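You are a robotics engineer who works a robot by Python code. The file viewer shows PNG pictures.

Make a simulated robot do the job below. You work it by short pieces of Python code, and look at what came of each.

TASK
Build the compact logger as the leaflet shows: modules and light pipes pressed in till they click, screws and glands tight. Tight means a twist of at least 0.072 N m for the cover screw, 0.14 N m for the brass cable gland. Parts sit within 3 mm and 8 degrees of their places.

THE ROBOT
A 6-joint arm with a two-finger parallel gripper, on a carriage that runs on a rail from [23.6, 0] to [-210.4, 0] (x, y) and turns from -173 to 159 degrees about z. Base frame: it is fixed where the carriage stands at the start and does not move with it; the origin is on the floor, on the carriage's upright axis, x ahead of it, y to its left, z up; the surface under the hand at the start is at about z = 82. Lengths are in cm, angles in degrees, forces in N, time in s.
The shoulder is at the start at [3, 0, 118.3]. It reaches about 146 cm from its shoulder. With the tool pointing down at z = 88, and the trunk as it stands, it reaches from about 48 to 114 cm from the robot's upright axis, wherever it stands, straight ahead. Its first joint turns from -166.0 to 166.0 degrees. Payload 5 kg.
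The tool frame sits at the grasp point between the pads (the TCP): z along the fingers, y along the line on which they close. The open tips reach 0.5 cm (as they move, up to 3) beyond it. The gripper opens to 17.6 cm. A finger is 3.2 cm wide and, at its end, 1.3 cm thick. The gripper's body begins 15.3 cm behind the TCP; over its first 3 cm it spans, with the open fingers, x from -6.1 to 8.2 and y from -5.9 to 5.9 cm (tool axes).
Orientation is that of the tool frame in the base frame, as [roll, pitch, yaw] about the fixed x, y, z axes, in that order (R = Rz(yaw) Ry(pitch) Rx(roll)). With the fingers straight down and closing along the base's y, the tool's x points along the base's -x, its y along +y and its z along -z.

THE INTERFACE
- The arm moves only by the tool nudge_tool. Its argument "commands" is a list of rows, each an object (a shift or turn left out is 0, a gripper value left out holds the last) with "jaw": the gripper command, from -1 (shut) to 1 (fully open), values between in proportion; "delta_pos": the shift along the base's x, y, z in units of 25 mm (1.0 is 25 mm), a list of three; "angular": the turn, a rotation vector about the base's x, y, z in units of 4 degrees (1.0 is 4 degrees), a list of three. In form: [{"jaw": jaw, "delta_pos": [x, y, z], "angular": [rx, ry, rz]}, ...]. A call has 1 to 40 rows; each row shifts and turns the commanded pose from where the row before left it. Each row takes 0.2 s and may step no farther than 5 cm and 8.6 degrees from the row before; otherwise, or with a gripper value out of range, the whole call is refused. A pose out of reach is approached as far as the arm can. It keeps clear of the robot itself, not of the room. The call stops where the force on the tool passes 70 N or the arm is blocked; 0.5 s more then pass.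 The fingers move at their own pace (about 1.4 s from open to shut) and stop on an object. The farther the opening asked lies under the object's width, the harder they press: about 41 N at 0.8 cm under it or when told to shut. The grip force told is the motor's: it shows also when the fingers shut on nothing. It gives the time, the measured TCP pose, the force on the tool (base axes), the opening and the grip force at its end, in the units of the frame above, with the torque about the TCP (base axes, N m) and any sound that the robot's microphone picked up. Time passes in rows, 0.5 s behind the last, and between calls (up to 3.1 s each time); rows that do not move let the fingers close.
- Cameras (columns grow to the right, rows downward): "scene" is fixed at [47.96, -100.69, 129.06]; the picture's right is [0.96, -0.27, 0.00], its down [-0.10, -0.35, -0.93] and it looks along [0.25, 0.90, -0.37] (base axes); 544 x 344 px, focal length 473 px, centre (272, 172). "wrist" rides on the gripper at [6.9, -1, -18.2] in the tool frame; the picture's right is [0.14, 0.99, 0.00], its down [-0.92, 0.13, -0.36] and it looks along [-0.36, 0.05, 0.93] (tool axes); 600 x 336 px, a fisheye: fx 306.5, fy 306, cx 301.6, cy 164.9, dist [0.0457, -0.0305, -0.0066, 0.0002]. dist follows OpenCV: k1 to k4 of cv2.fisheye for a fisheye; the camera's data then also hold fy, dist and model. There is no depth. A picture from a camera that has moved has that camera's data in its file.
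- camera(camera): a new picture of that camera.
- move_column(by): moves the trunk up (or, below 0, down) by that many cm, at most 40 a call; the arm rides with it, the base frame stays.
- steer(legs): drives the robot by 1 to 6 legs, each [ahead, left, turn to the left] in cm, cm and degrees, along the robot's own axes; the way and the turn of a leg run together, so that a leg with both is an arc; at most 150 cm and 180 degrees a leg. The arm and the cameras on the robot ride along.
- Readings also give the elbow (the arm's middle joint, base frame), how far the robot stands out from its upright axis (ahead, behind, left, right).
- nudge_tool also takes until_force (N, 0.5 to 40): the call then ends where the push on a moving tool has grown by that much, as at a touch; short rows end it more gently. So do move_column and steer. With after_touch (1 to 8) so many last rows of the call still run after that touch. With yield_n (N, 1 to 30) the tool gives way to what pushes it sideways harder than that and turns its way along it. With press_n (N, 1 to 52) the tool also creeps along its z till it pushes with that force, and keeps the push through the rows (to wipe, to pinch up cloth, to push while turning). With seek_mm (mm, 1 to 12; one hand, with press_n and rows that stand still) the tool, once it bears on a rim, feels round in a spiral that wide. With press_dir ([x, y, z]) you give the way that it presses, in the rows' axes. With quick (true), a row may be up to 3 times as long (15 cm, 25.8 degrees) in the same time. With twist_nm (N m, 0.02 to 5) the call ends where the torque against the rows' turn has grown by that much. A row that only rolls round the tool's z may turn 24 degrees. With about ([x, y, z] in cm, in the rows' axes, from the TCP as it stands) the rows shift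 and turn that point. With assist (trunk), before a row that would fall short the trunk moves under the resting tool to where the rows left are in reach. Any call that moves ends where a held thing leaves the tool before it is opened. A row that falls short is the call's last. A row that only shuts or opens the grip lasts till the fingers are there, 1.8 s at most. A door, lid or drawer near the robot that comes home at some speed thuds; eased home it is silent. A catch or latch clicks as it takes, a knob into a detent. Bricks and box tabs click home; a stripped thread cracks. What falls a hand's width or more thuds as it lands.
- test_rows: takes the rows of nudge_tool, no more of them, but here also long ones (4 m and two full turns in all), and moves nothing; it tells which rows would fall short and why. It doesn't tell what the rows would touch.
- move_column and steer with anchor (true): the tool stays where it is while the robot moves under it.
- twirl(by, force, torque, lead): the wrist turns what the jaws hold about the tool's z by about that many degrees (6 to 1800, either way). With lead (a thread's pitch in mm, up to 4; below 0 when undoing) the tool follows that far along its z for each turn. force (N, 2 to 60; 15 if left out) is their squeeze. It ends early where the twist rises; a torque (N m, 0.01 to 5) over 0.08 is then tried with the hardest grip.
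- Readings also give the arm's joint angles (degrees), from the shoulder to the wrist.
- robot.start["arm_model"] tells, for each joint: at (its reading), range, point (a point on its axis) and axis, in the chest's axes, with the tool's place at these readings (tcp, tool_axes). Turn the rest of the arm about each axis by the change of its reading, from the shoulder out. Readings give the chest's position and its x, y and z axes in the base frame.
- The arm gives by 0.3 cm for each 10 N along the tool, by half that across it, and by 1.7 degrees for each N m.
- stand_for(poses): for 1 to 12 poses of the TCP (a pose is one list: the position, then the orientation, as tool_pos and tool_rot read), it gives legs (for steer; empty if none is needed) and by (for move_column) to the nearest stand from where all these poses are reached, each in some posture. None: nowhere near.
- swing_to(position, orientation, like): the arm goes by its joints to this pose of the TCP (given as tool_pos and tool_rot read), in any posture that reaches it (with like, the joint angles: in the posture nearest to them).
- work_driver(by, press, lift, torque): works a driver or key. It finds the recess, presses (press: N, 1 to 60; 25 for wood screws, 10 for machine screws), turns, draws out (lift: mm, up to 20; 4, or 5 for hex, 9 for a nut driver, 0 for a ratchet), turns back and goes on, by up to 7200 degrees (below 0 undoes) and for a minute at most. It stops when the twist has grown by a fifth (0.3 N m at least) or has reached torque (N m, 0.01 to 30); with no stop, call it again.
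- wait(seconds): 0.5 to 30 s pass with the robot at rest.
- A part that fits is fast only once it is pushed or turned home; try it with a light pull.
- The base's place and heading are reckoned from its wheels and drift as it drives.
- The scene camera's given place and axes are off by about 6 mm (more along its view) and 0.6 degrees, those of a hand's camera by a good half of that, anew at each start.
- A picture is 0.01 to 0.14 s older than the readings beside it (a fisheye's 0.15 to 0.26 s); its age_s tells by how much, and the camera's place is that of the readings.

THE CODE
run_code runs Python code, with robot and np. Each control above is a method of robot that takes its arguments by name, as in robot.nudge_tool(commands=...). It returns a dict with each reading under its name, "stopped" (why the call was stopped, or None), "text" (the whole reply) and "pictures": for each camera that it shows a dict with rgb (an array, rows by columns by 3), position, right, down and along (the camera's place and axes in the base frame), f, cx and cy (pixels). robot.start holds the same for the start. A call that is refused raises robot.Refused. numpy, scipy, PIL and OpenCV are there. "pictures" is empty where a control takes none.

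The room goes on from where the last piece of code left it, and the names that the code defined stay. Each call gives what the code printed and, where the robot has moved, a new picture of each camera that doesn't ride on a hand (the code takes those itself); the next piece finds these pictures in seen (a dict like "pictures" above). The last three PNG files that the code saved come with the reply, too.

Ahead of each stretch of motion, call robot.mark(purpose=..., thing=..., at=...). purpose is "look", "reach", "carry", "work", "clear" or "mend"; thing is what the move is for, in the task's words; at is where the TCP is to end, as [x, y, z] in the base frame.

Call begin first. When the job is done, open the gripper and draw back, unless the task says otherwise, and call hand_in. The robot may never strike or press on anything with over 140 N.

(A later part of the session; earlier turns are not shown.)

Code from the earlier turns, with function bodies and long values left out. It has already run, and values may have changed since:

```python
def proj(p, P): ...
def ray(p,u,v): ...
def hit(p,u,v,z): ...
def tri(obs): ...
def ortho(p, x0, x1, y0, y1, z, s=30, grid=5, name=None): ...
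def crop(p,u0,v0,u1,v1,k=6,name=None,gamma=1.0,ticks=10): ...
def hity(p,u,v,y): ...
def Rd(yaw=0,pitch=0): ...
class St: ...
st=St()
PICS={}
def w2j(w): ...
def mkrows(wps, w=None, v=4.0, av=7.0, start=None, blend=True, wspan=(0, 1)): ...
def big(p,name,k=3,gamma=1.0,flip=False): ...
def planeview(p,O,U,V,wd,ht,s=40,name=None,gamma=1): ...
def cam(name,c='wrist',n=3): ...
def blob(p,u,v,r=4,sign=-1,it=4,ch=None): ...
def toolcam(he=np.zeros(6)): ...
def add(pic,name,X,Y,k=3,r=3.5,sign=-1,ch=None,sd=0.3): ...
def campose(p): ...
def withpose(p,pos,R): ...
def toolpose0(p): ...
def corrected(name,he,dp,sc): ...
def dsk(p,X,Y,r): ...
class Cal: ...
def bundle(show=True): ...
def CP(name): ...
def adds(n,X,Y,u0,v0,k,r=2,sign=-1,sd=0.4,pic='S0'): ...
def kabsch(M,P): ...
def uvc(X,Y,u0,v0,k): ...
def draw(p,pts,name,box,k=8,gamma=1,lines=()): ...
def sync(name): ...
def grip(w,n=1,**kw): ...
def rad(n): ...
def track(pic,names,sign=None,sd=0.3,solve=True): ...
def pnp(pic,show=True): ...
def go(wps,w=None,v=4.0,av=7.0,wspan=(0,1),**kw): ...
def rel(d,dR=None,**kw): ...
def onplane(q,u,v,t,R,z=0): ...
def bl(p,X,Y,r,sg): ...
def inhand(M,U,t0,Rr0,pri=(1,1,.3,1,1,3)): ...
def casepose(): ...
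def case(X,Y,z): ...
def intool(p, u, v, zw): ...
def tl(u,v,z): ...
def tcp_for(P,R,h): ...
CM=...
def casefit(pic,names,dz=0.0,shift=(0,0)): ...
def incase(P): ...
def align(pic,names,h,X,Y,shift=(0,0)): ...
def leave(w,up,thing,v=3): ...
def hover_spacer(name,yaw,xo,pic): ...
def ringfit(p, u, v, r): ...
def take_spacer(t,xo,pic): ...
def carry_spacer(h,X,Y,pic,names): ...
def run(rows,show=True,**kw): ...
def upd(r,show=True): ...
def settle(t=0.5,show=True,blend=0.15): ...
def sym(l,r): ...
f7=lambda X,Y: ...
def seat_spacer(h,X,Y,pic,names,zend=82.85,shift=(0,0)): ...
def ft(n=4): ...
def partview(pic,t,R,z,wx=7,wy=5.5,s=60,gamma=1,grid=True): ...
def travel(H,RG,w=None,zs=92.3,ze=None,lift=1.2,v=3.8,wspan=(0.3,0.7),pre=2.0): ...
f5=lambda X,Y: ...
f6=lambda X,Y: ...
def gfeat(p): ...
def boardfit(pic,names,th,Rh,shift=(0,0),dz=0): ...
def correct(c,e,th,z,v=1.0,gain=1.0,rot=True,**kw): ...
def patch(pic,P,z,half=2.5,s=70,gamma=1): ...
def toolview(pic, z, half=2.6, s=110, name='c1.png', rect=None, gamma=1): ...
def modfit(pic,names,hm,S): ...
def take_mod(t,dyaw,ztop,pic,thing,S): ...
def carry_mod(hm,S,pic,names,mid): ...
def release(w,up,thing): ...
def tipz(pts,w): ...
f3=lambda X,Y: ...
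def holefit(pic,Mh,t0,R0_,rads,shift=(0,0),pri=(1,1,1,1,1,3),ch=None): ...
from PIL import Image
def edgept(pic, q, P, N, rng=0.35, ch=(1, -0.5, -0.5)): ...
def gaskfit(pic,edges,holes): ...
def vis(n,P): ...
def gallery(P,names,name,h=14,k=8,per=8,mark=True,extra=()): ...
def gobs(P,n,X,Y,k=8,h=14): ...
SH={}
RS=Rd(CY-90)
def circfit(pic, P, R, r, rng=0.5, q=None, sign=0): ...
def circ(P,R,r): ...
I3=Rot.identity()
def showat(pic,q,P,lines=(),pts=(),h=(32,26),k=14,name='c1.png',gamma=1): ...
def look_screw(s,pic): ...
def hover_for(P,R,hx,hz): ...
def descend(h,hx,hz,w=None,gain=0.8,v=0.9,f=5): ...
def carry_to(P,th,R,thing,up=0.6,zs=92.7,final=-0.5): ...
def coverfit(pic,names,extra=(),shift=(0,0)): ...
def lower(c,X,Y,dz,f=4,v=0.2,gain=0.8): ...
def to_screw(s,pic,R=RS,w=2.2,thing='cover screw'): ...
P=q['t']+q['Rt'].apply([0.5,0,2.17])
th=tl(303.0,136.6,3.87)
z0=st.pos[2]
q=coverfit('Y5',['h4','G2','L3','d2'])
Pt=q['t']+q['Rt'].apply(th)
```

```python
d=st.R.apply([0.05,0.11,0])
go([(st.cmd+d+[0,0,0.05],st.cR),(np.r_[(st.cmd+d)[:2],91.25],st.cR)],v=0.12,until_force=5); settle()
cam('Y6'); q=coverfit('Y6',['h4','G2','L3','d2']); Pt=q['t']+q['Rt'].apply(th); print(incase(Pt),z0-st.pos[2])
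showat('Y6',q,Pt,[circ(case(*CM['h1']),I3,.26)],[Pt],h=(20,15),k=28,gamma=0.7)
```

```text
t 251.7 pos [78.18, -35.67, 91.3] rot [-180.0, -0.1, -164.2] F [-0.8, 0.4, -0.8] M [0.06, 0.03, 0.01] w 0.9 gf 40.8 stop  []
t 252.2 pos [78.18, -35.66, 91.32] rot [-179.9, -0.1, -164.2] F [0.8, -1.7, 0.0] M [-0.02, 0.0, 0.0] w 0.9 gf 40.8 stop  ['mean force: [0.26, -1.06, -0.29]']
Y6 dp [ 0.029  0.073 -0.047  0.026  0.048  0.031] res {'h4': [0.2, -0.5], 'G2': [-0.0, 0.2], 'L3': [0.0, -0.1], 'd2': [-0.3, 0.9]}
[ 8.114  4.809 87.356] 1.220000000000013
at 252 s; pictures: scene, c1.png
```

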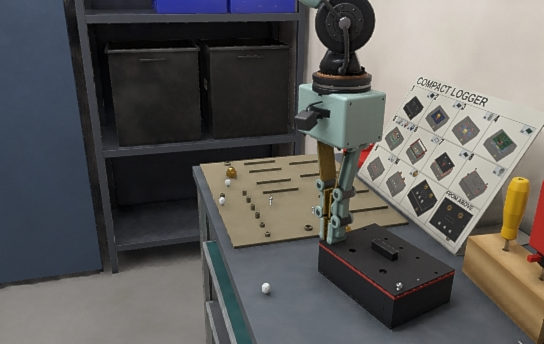

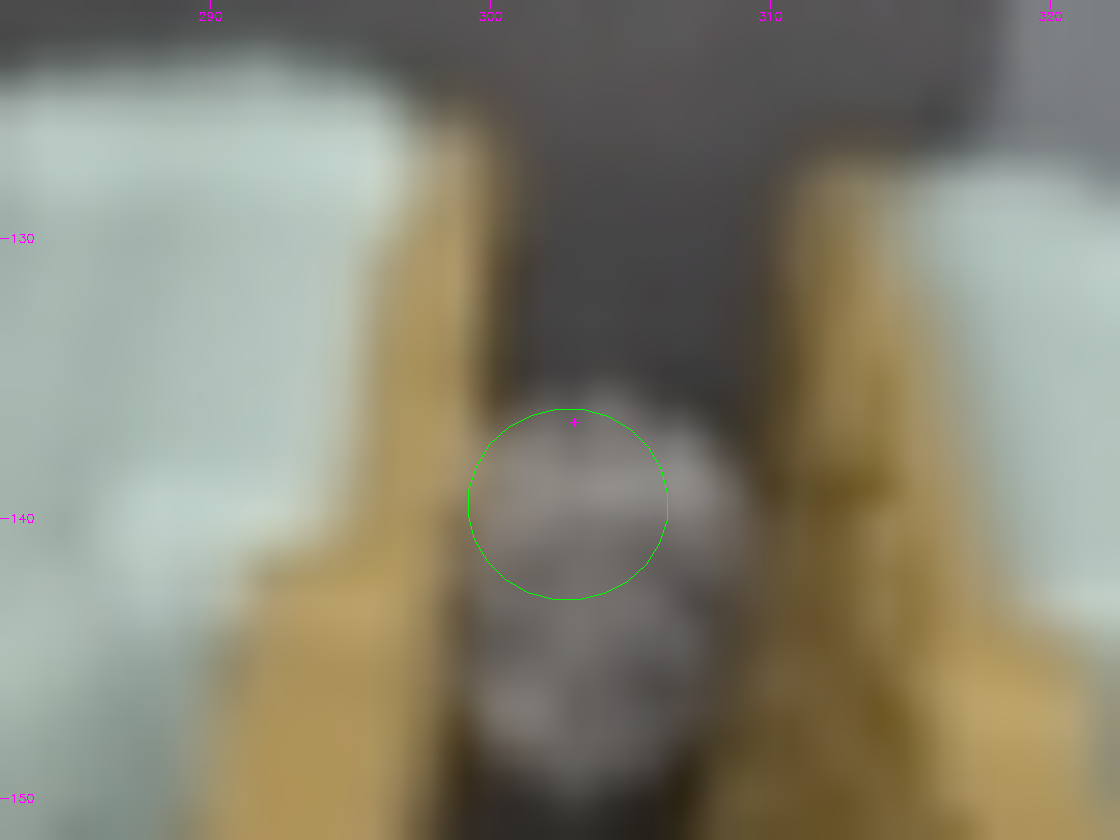

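```python
print('rail end',hit(CP('Y4'),1250/3,768/3,83.3))
leave(1.9,3,'cover screw')
P,h=to_screw('s3','Z1')
crop(cam('Z1s','scene'),290,185,465,335,k=7,name='c3.png',gamma=0.6); big(PICS['Z1'],'c2.png')
```

```text
rail end [ 87.033 -17.07   83.3  ]
t 255.7 pos [83.39, -14.59, 87.93] rot [-179.8, 0.1, -164.2] F [0.1, -0.8, 0.3] M [0.01, 0.0, 0.0] w 2.22 gf 0.1 stop  ['mean force: [-0.12, -0.32, -0.14]']
s3 [ 82.267 -14.769  84.272] was [ 82.807 -14.929  84.272] in tool [1.274 0.232 3.649] 4.2289314
at 256 s; pictures: scene, c1.png, c3.png, c2.png
```

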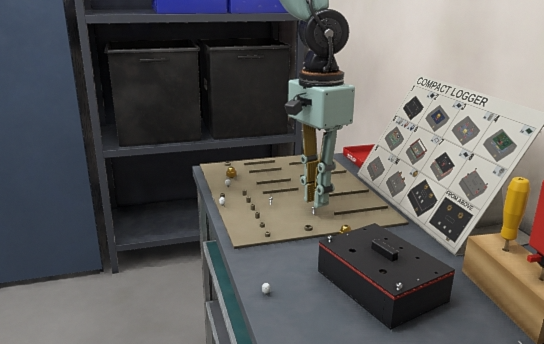

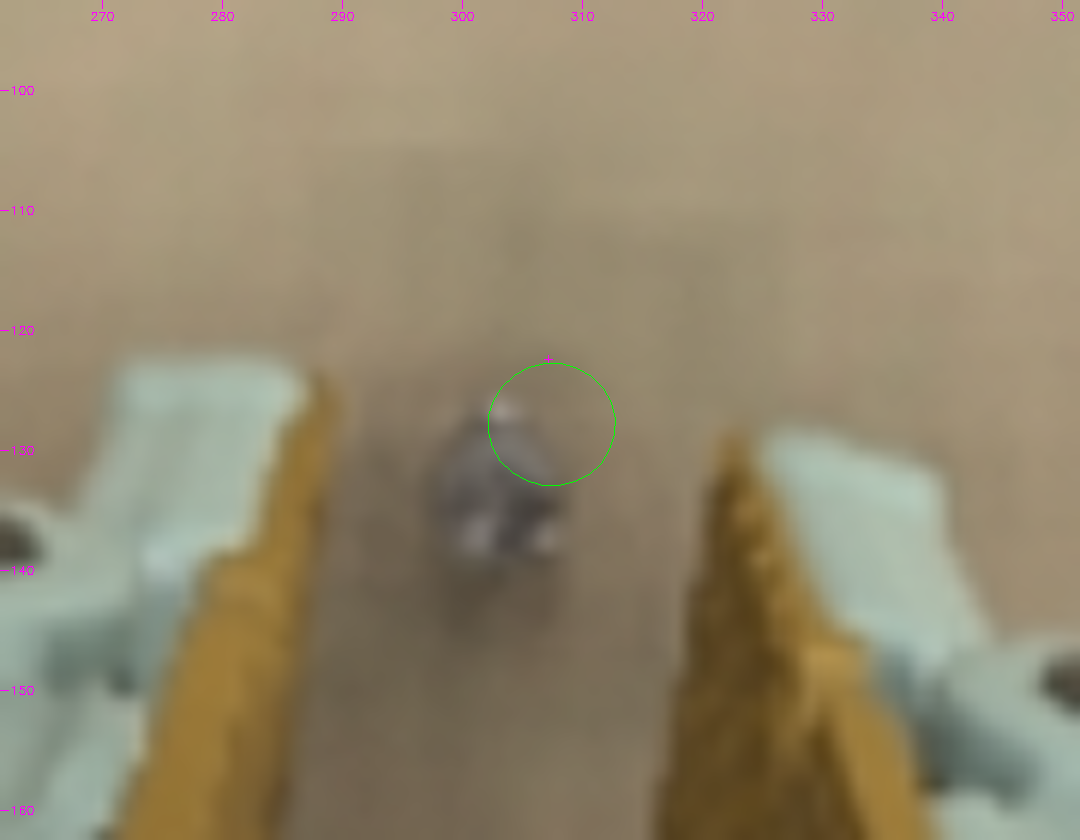

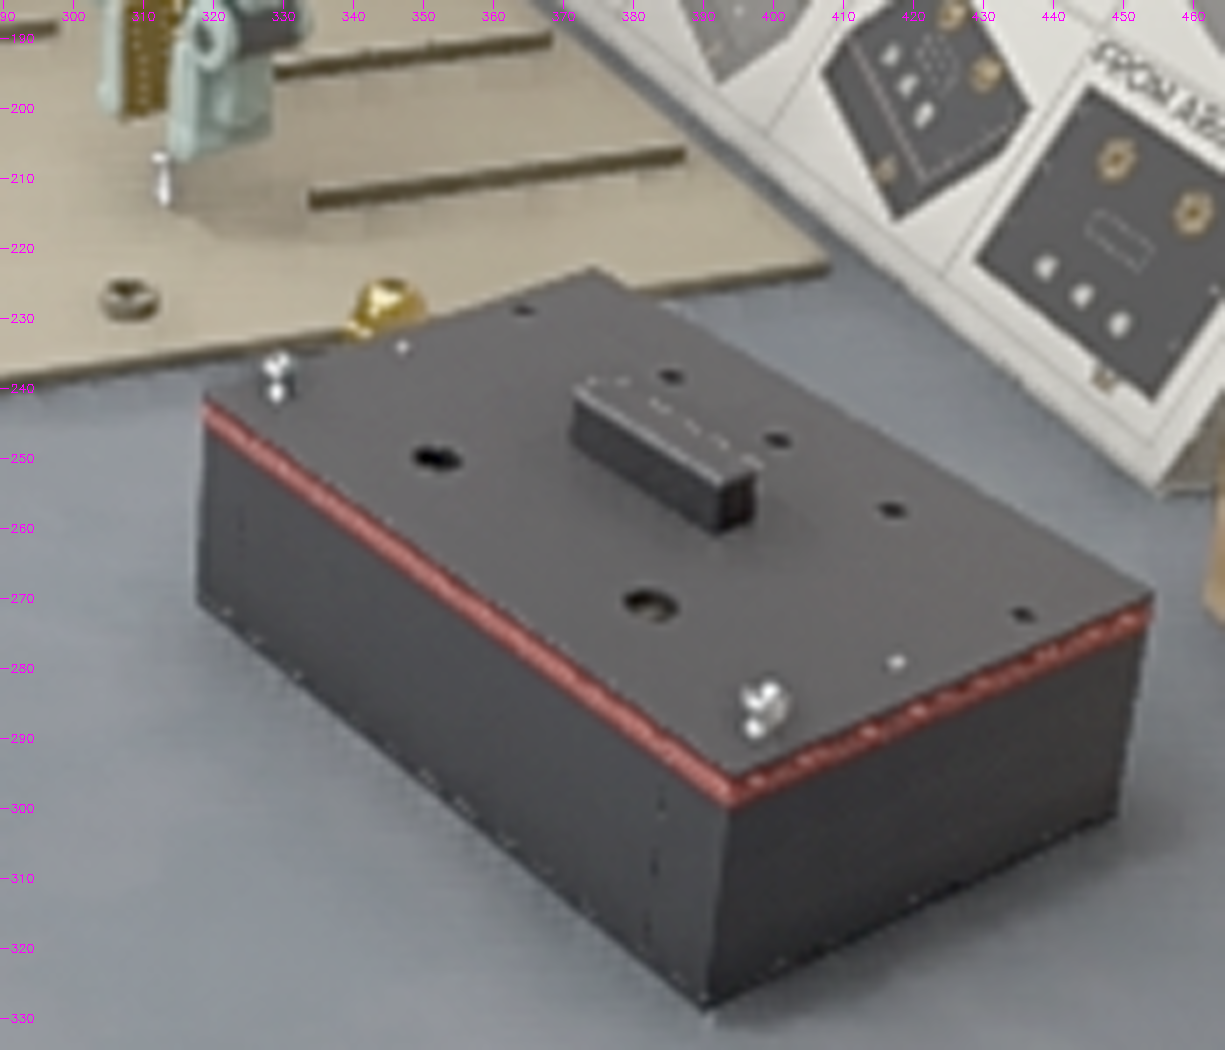

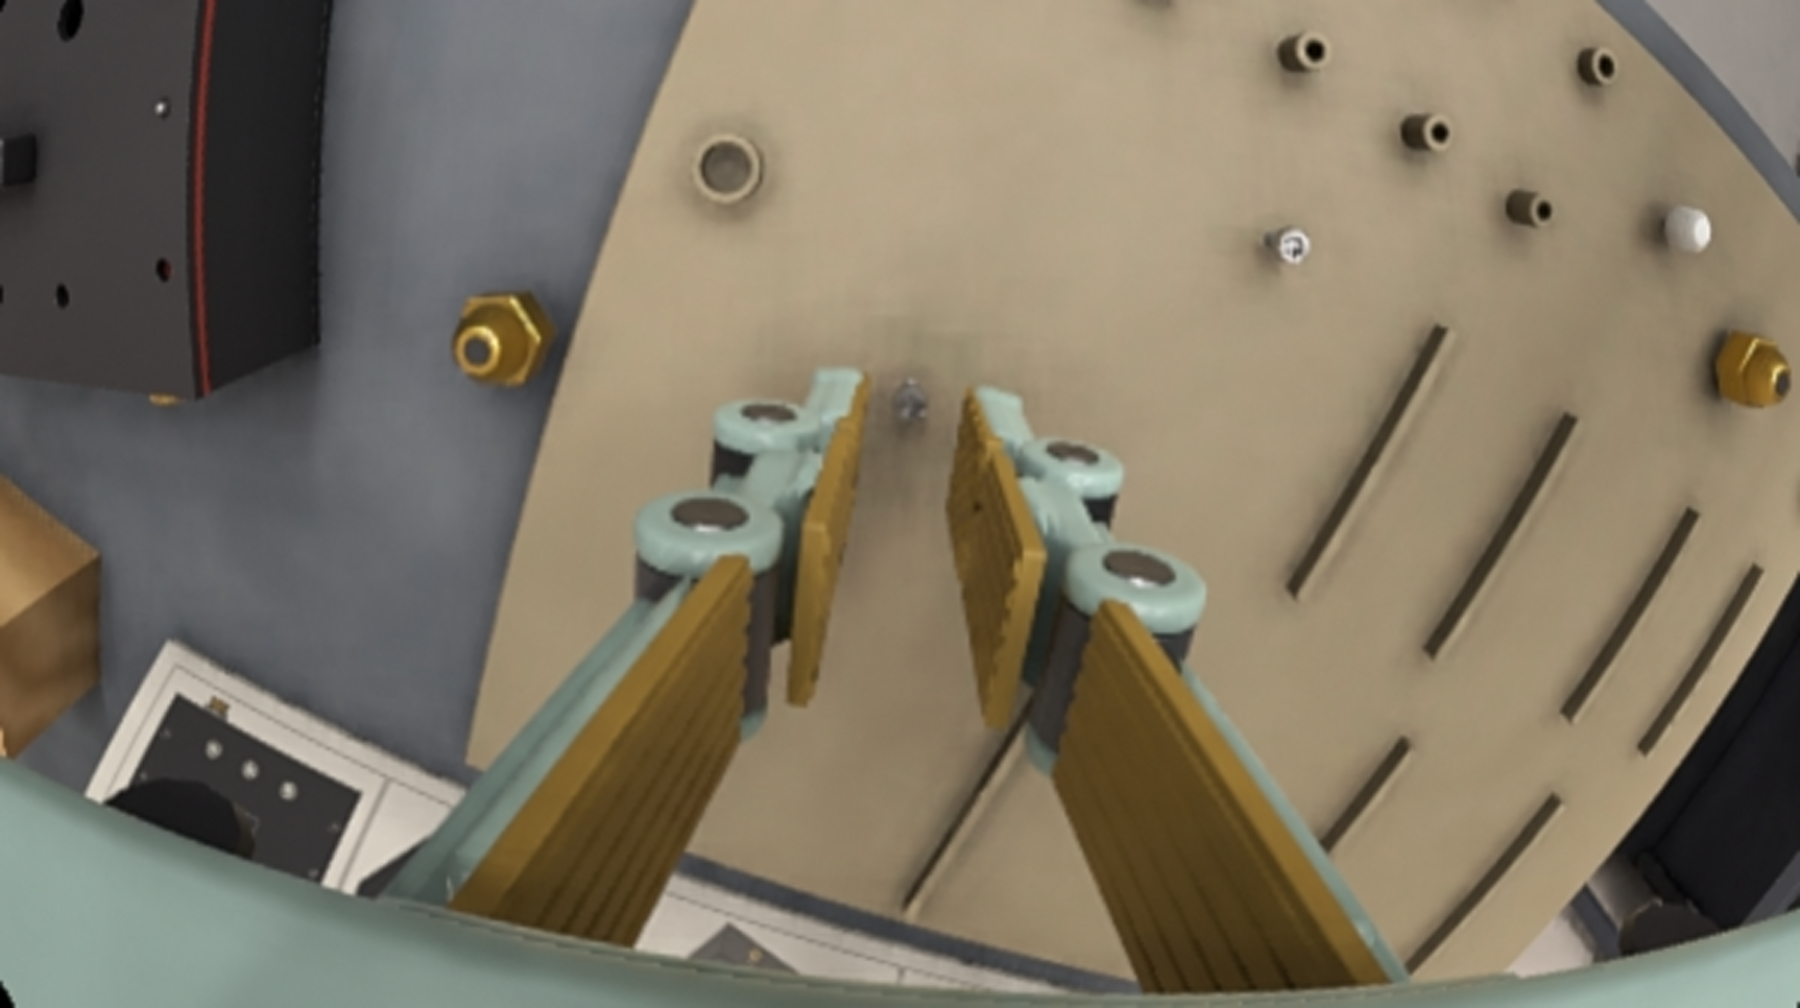

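```python
def look_screw(s,pic,sign=-1):
    cam(pic); q=CP(pic); P,scr=circfit(pic,SH[s],I3,0.41,0.45,sign=sign); h=q['Rt'].inv().apply(P-q['t']); print(s,P,'was',SH[s],'in tool',h,scr)
    showat(pic,q,P,[circ(P,I3,.41)],[P-[0,0,1.7]],h=(35,28),k=15); return P,h
h=tl(303.3,134.5,3.65); print(h)
descend(h,0.58,2.05,w=1.8)
P,h=look_screw('s3','Z2')
```

```text
[ 0.731 -0.002  3.65 ]
t 257.2 pos [83.32, -14.71, 86.26] rot [-179.8, 0.1, -164.2] F [0.0, 0.0, -0.6] M [0.0, -0.01, 0.02] w 1.81 gf 0.1 stop  ['mean force: [0.56, -0.3, 0.09]']
s3 [ 82.787 -15.379  84.272] was [ 82.807 -14.929  84.272] in tool [ 0.718 -0.492  1.994] 8.951904
at 257 s; pictures: scene, c1.png
```

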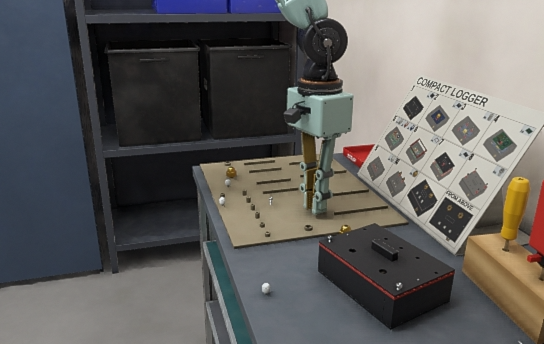

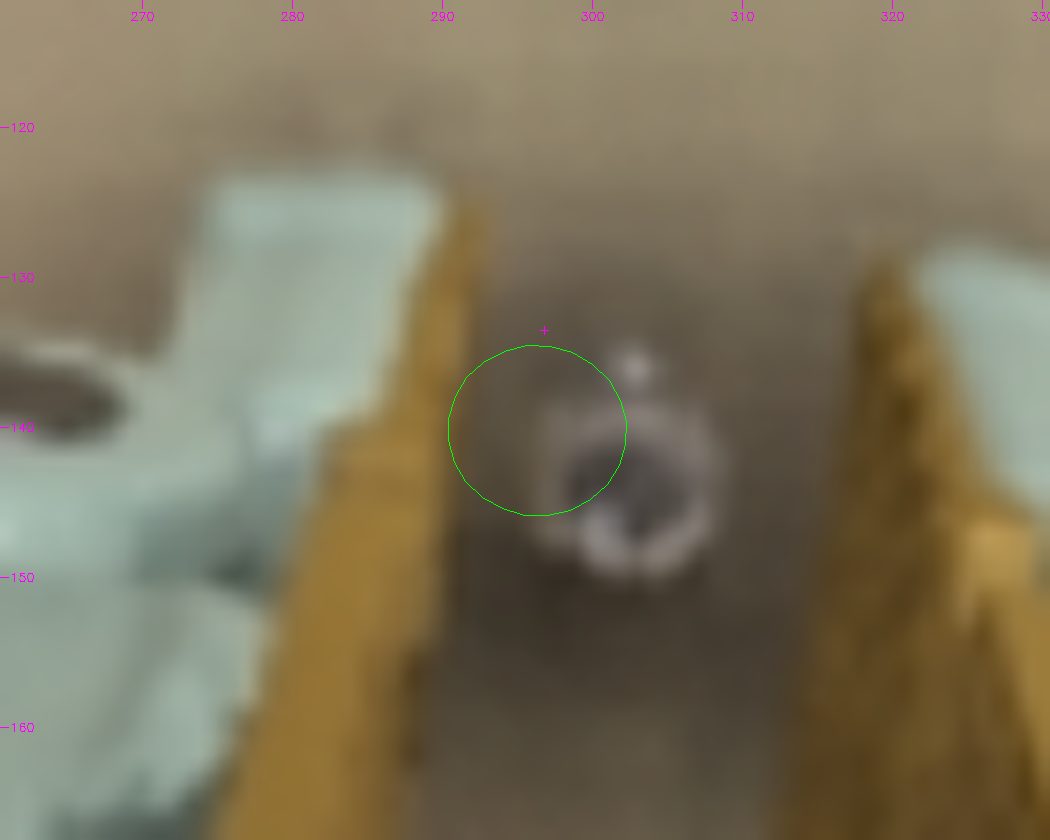

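```python
grip(0.25); settle(); cam('Z3')
th=tl(302.9,137.8,3.66); print(th)
if 0.75<st.last['grip_width']<1.05:
    carry_to(case(*CM['h2'])+[0,-0.06,0],th,RS,'cover screw',up=0.45)
    cam('Z4'); big(PICS['Z4'],'c2.png',gamma=0.7)
    q=coverfit('Z4',['h4','G2','L3','L2','d2','d1'])
    Pt=q['t']+q['Rt'].apply(th); print(incase(Pt),proj(q,case(*CM['h2'])))
    showat('Z4',q,Pt,[circ(case(*CM['h2']),I3,.26)],[Pt],h=(20,15),k=28,gamma=0.7)
```

```text
t 258.1 pos [83.32, -14.72, 86.26] rot [-179.8, 0.1, -164.2] F [0.2, -1.5, -0.6] M [0.01, 0.04, 0.0] w 0.9 gf 40.6 stop  ['mean force: [0.0, -0.38, 0.12]']
t 258.6 pos [83.32, -14.72, 86.26] rot [-179.8, 0.1, -164.2] F [1.1, 0.7, 0.5] M [-0.01, -0.01, 0.02] w 0.9 gf 40.7 stop  ['mean force: [0.18, 0.0, 0.45]']
[0.472 0.004 3.66 ]
t 261.7 pos [86.0, -33.51, 92.14] rot [-179.8, 0.1, -164.2] F [0.4, 0.3, 0.1] M [0.01, 0.04, -0.01] w 0.9 gf 40.4 stop  ['mean force: [-0.05, -0.28, -0.4]']
Z4 dp [-0.048  0.094 -0.007  0.019  0.026  0.059] res {'h4': [0.7, -0.2], 'G2': [-0.1, -0.2], 'L3': [0.1, 0.2], 'L2': [-0.1, -0.0], 'd2': [-0.5, 0.6], 'd1': [0.1, 0.1]}
[ 8.143 -3.284 88.456] [302.506 135.332]
at 262 s; pictures: scene, c2.png, c1.png
```

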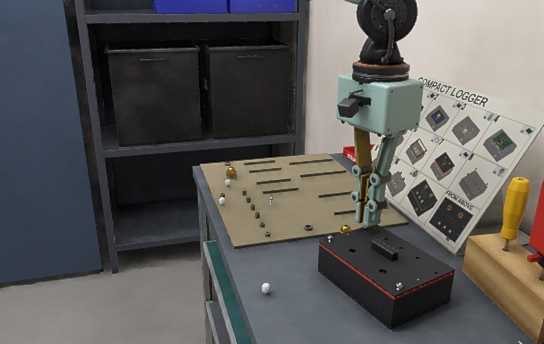

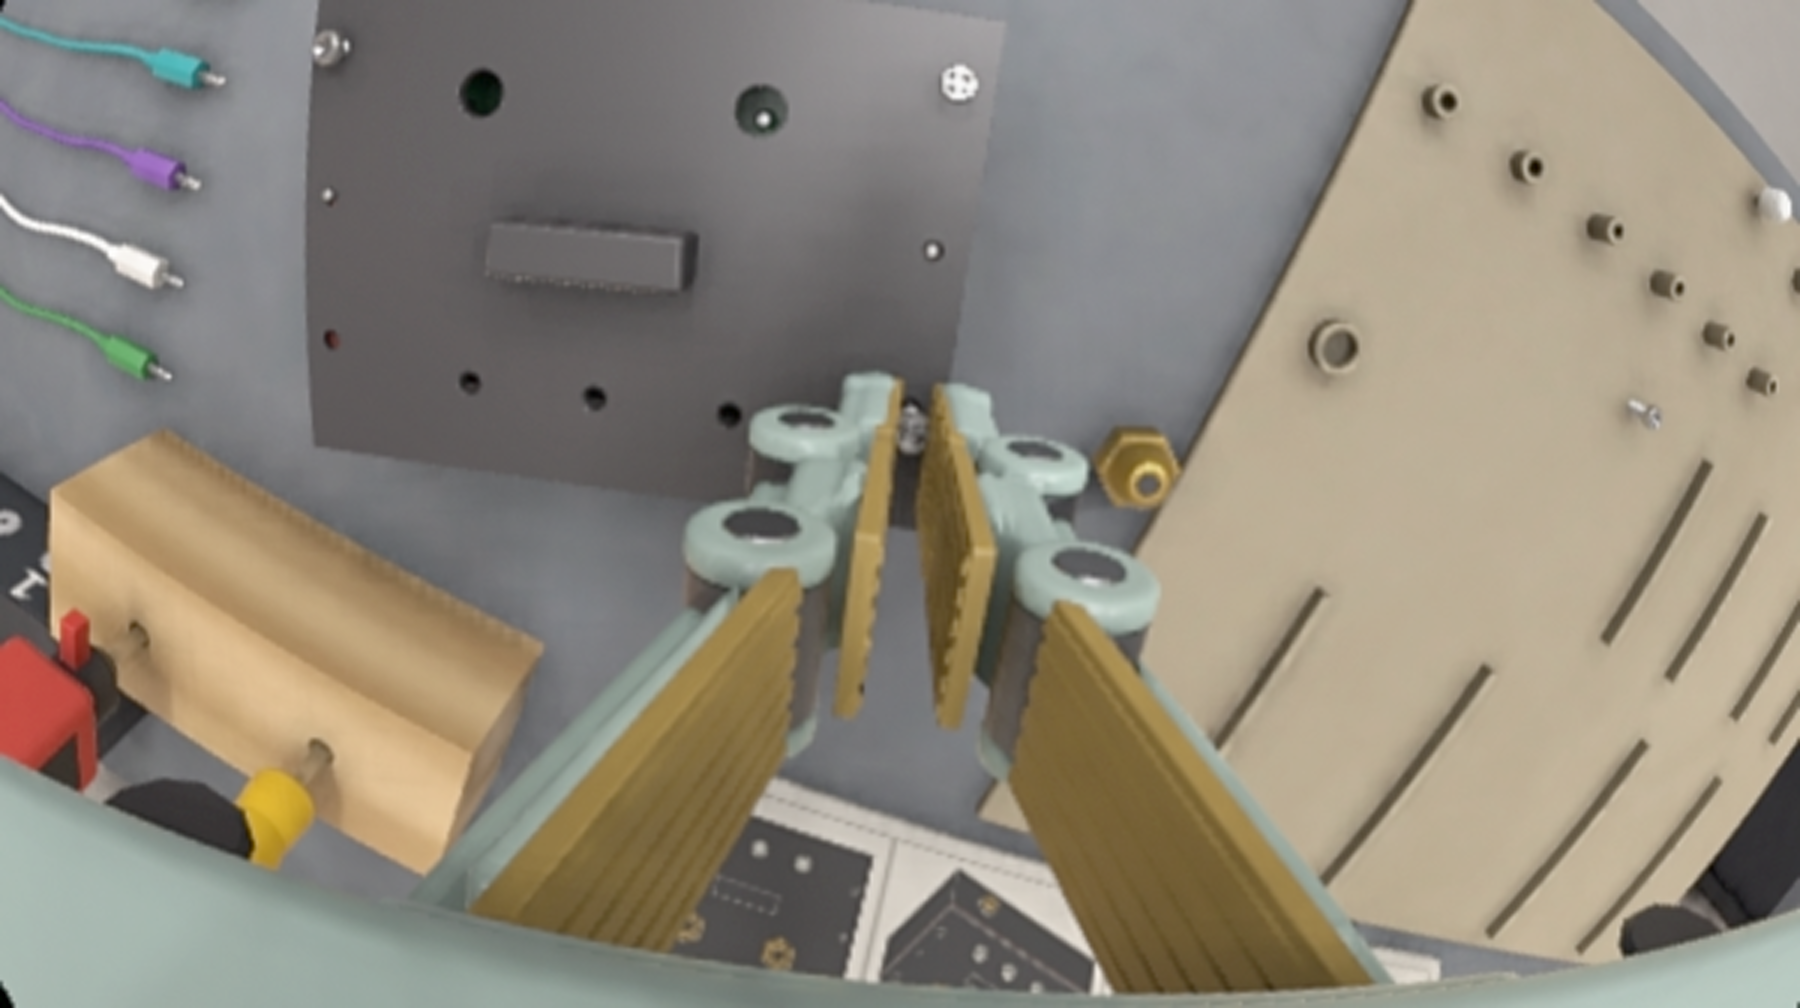

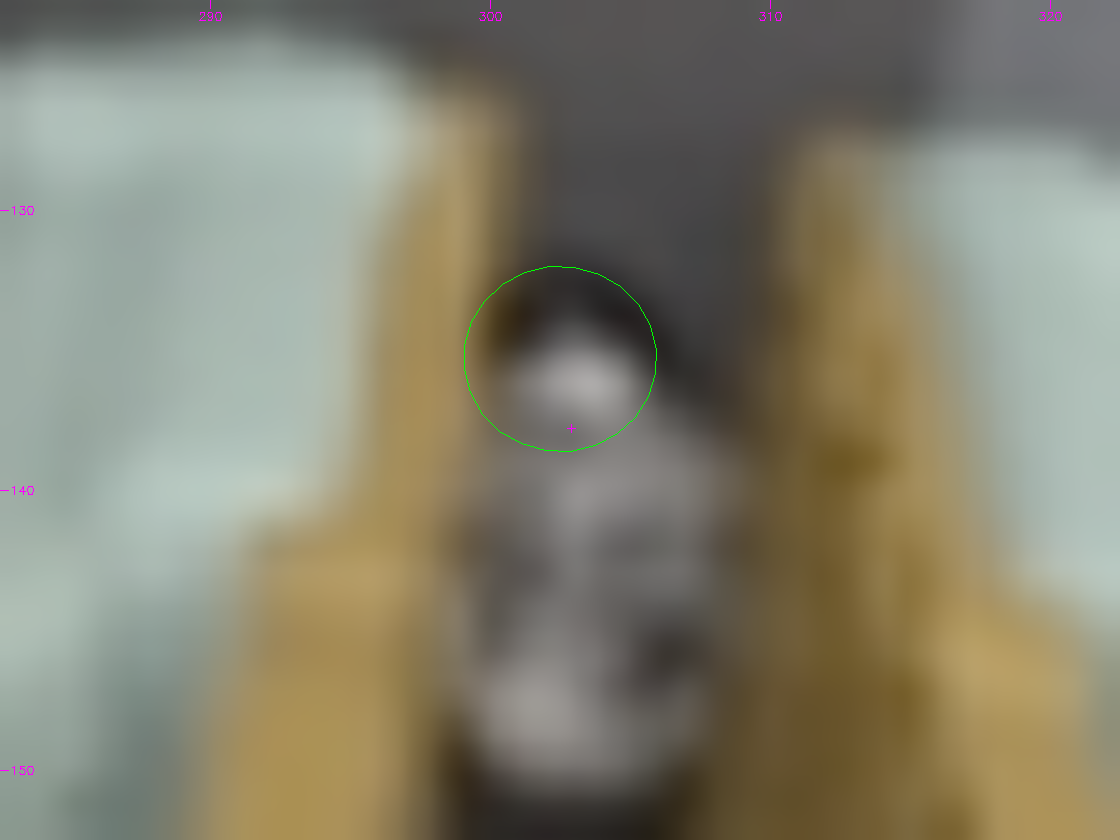

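```python
z0=st.pos[2]; lower(incase(Pt),8.1,-3.2,st.pos[2]-91.22,gain=1.0,f=5,v=0.15)
cam('Z5'); q=coverfit('Z5',['h4','G2','L3','L2','d2','d1']); Pt=q['t']+q['Rt'].apply(th); print(incase(Pt),z0-st.pos[2])
showat('Z5',q,Pt,[circ(case(*CM['h2']),I3,.26)],[Pt],h=(20,15),k=28,gamma=0.7)
```

```text
t 263.9 pos [85.92, -33.64, 91.15] rot [-179.8, 0.1, -164.2] F [0.1, 0.3, -1.1] M [-0.04, -0.01, 0.03] w 0.9 gf 40.3 stop  []
t 264.4 pos [85.9, -33.66, 91.16] rot [-179.8, 0.1, -164.2] F [0.0, 0.4, 0.3] M [0.0, 0.03, 0.0] w 0.9 gf 40.4 stop  ['mean force: [-0.05, -0.37, -0.06]']
Z5 dp [-0.088  0.114 -0.059  0.028  0.04   0.153] res {'h4': [0.9, 0.1], 'G2': [-0.2, -0.2], 'L3': [0.2, 0.1], 'L2': [0.0, -0.3], 'd2': [-0.6, 0.3], 'd1': [-0.2, 0.3]}
[ 8.031 -3.134 87.465] 0.980000000000004
at 264 s; pictures: scene, c1.png
```

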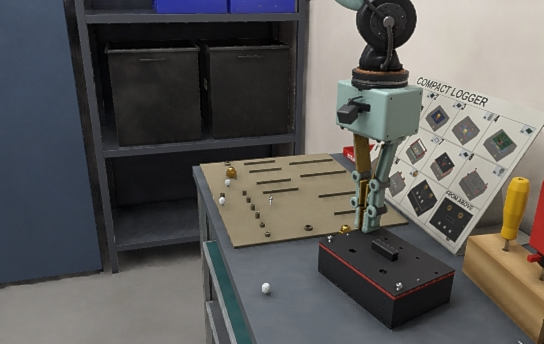

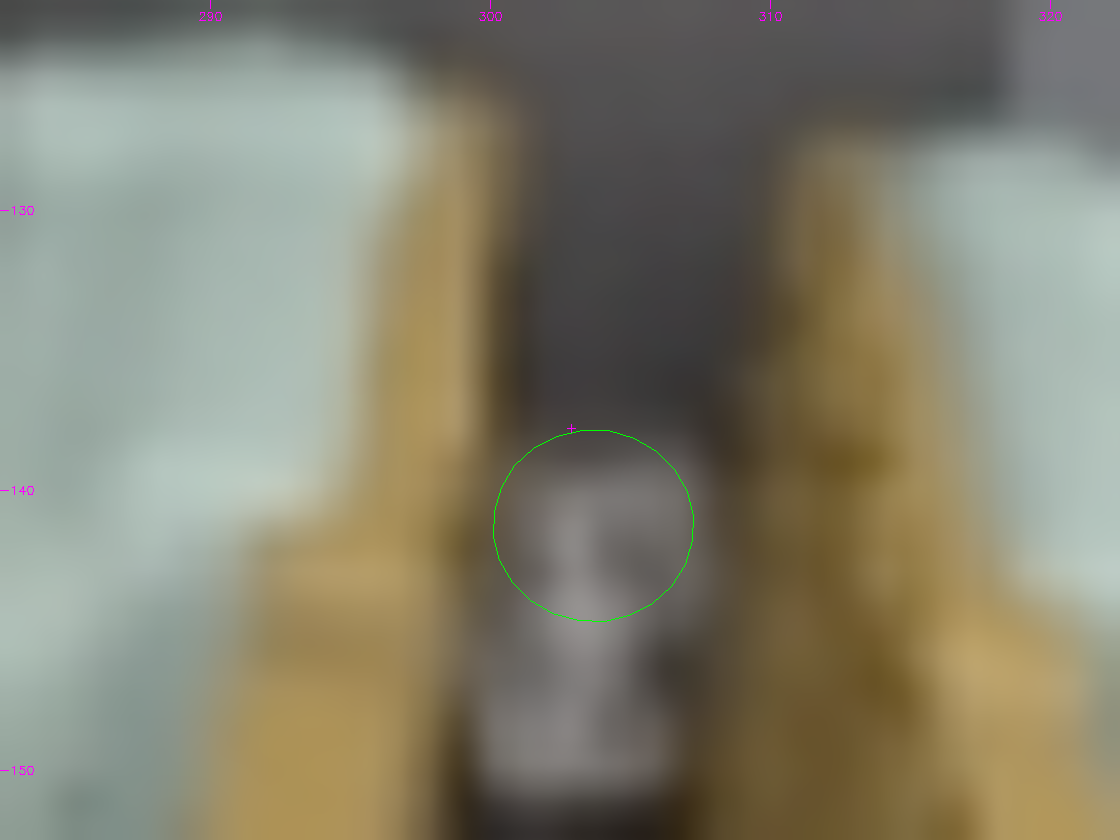

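```python
print(hit(CP('Z1'),1294/3-.33,246/3-.33,84.33),SH['s4'])
SH['s4']=np.array([75.12,-7.97,84.33])
leave(1.9,3,'cover screw')
P,h=to_screw('s4','Q1')
crop(cam('Q1s','scene'),290,185,465,335,k=7,name='c3.png',gamma=0.6)
```

```text
[75.195 -7.894 84.33 ] [75.146 -7.948 84.36 ]
t 268.3 pos [75.84, -7.57, 87.96] rot [-179.8, 0.3, -164.4] F [0.0, 0.0, 0.6] M [-0.03, 0.0, 0.02] w 2.17 gf 0.1 stop  ['mean force: [0.08, 0.05, 0.15]']
s4 [75.53 -7.76 84.33] was [75.12 -7.97 84.33] in tool [ 0.459 -0.072  3.643] 9.901792
at 268 s; pictures: scene, c1.png, c3.png
```

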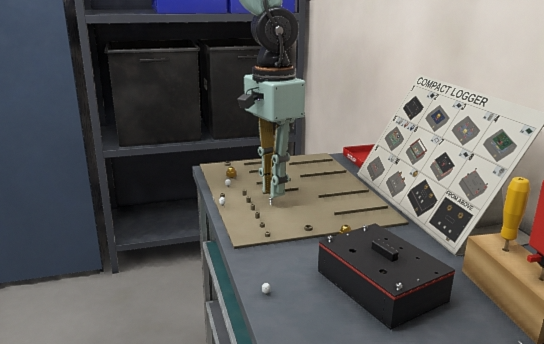

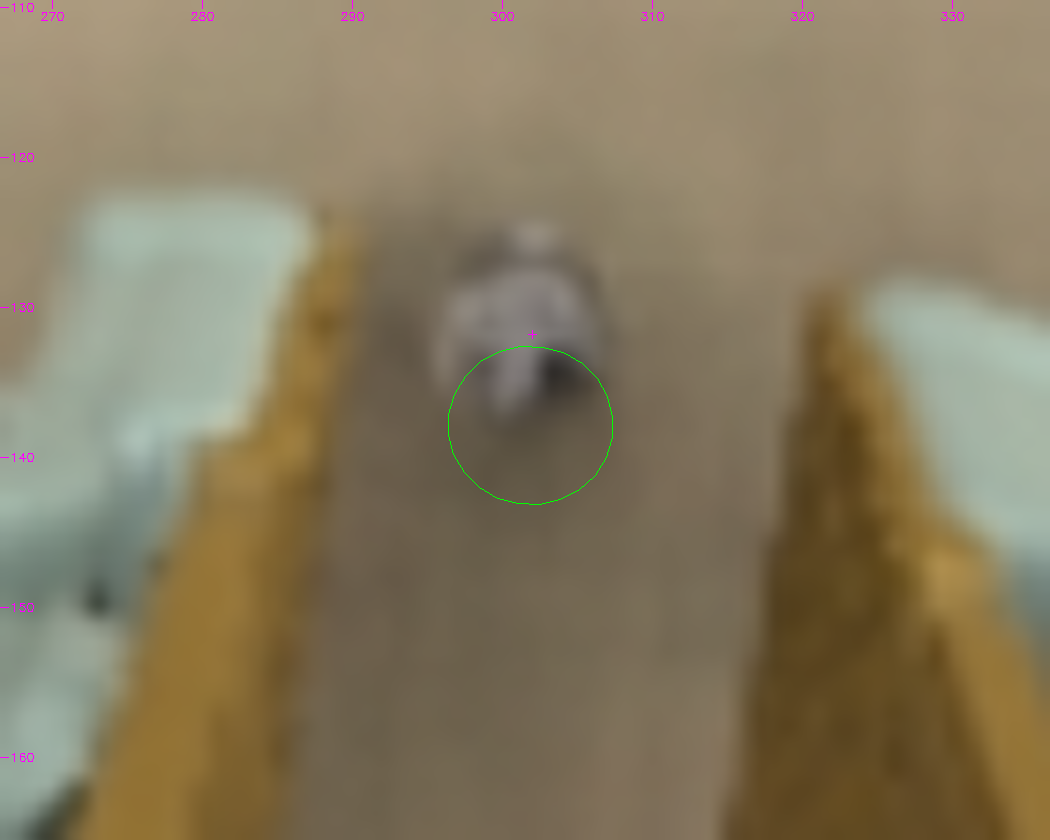

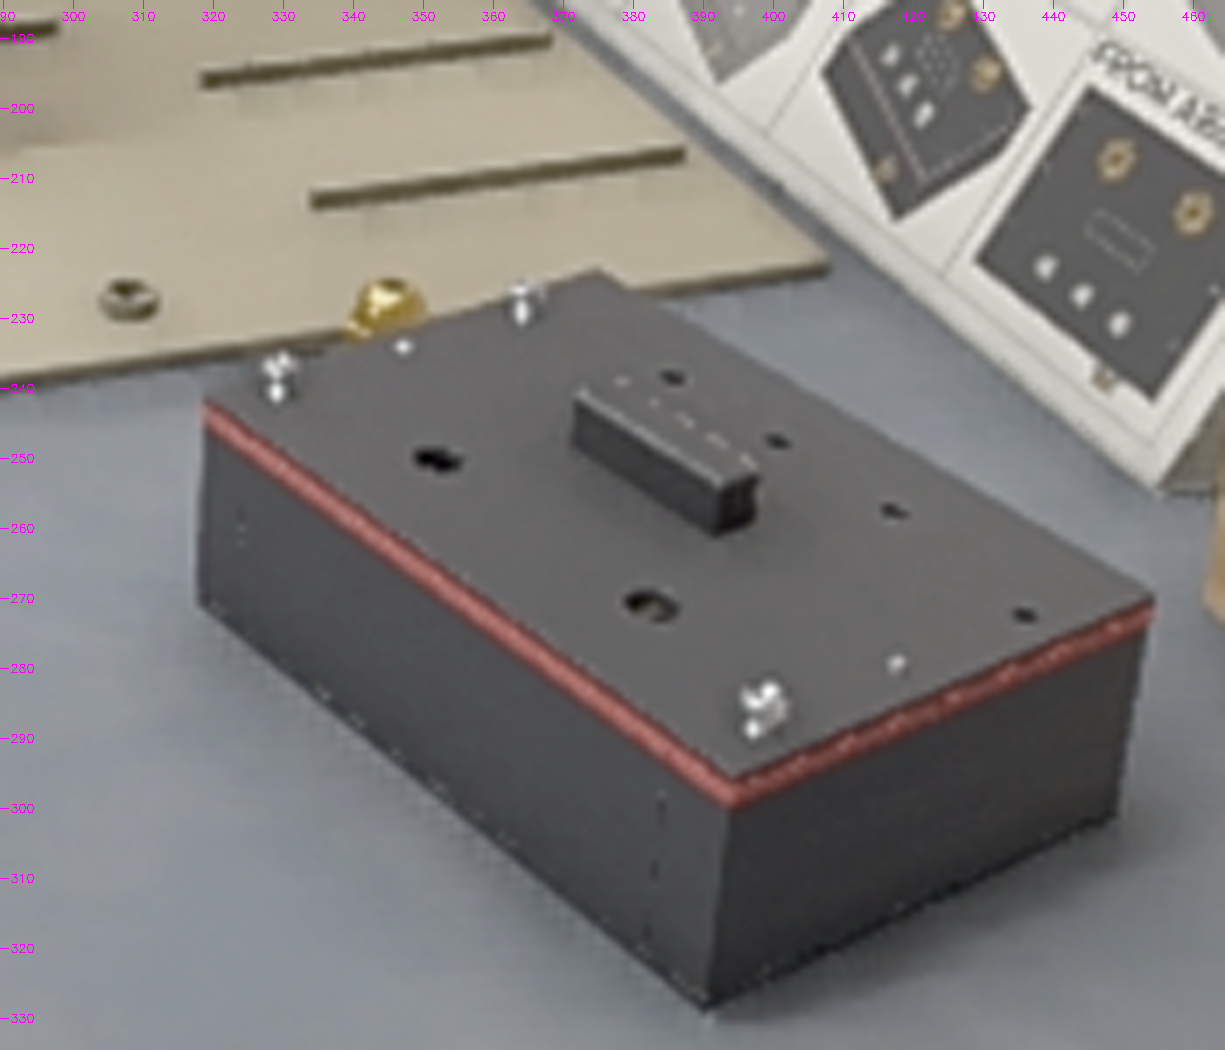

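```python
h=tl(301.4,132.8,3.64); print(h)
descend(h,0.6,2.1,w=1.8)
cam('Q2'); q=CP('Q2'); P=q['t']+q['Rt'].apply([0.6,0,2.1]); showat('Q2',q,P,[circ(P,I3,.41)],[P-[0,0,1.7]],h=(30,25),k=18,gamma=0.8)
```

```text
[ 0.844 -0.16   3.64 ]
t 269.9 pos [75.6, -7.87, 86.38] rot [-179.8, 0.3, -164.4] F [-0.2, -1.6, 0.3] M [0.01, -0.02, -0.03] w 1.9 gf 0.0 stop  ['mean force: [-0.1, 0.06, 0.5]']
at 270 s; pictures: scene, c1.png
```

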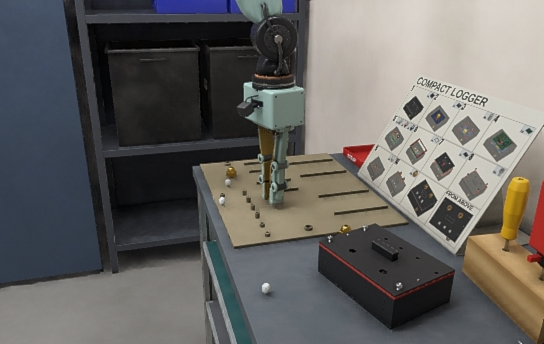

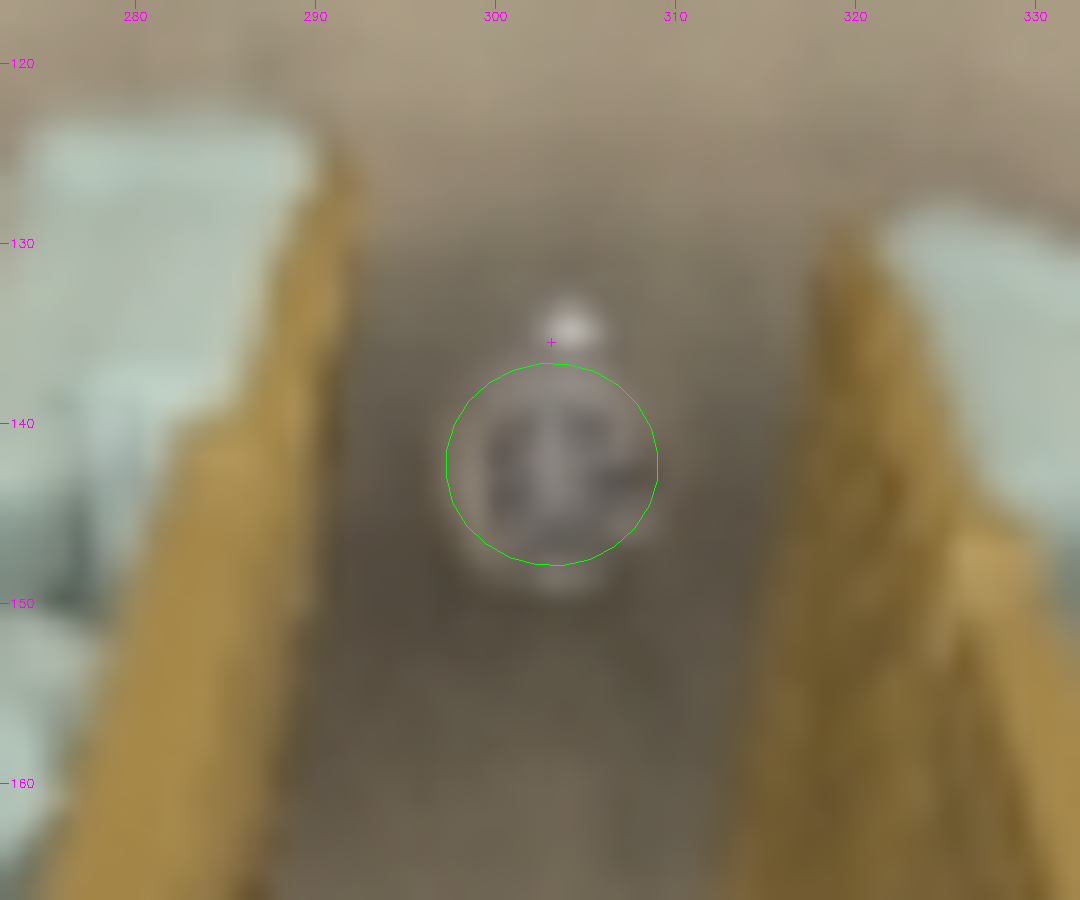

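```python
grip(0.25); settle(); cam('Q3')
k3=lambda n,X,Y:(CP(n),(X+.5)/3-.5,(Y+.5)/3-.5)
sc6=lambda X,Y:(CP('V6s'),440+(X+.5)/6-.5,130+(Y+.5)/6-.5)
print('yellow hole',tri([k3('Z4',319,750),k3('L2',348,214),k3('C1',682,880),sc6(394,719)]))
print('red hole',tri([k3('Z4',138,633),k3('L2',192,199),k3('C1',492,832),sc6(614,897)]))
print('yellow top',tri([k3('L2',168,424),sc6(484,293)]))
print('bar end',tri([k3('Z4',75,620),k3('L2',128,181),k3('C1',458,842),sc6(535,765)]))
crop(PICS['L2'],0,40,130,190,k=8,name='c1.png',gamma=0.8)
Image.fromarray(np.hstack([crop(PICS['Z4'],0,180,120,300,k=7,gamma=0.7),crop(PICS['C1'],110,240,230,330,k=7,gamma=0.7).take(np.arange(840).clip(0,629),0)])).save('c2.png')
for n in PICS:
    if PICS[n].get('model') and vis(n,[102,-56,103])[0]: print(n,np.round(vis(n,[102,-56,103])[1:]))
```

```text
t 270.9 pos [75.6, -7.87, 86.38] rot [-179.8, 0.3, -164.4] F [-0.5, -0.7, -0.1] M [0.0, 0.01, 0.03] w 0.88 gf 40.3 stop  ['mean force: [-0.01, 0.31, 0.14]']
t 271.4 pos [75.6, -7.87, 86.38] rot [-179.8, 0.3, -164.4] F [0.8, 0.2, -0.2] M [0.0, 0.02, 0.0] w 0.88 gf 40.7 stop  ['mean force: [-0.14, 0.18, 0.24]']
yellow hole (array([103.983, -47.364,  89.054]), [array([-0.96,  0.68]), array([ 1.32, -1.38]), array([-0.49,  0.23]), array([ 0.2 , -0.14])])
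red hole (array([103.288, -55.788,  89.019]), [array([-0.86,  0.36]), array([ 1.51, -1.83]), array([-0.64,  0.67]), array([ 0.47, -0.28])])
yellow top (array([103.992, -47.28 , 101.683]), [array([ 0.43, -1.23]), array([ 0.58, -0.58])])
bar end (array([100.263, -55.316,  92.87 ]), [array([-1.01,  0.93]), array([ 0.98, -1.62]), array([-0.34,  1.04]), array([-0.11,  0.44])])
at 271 s; pictures: scene, c1.png, c2.png
```

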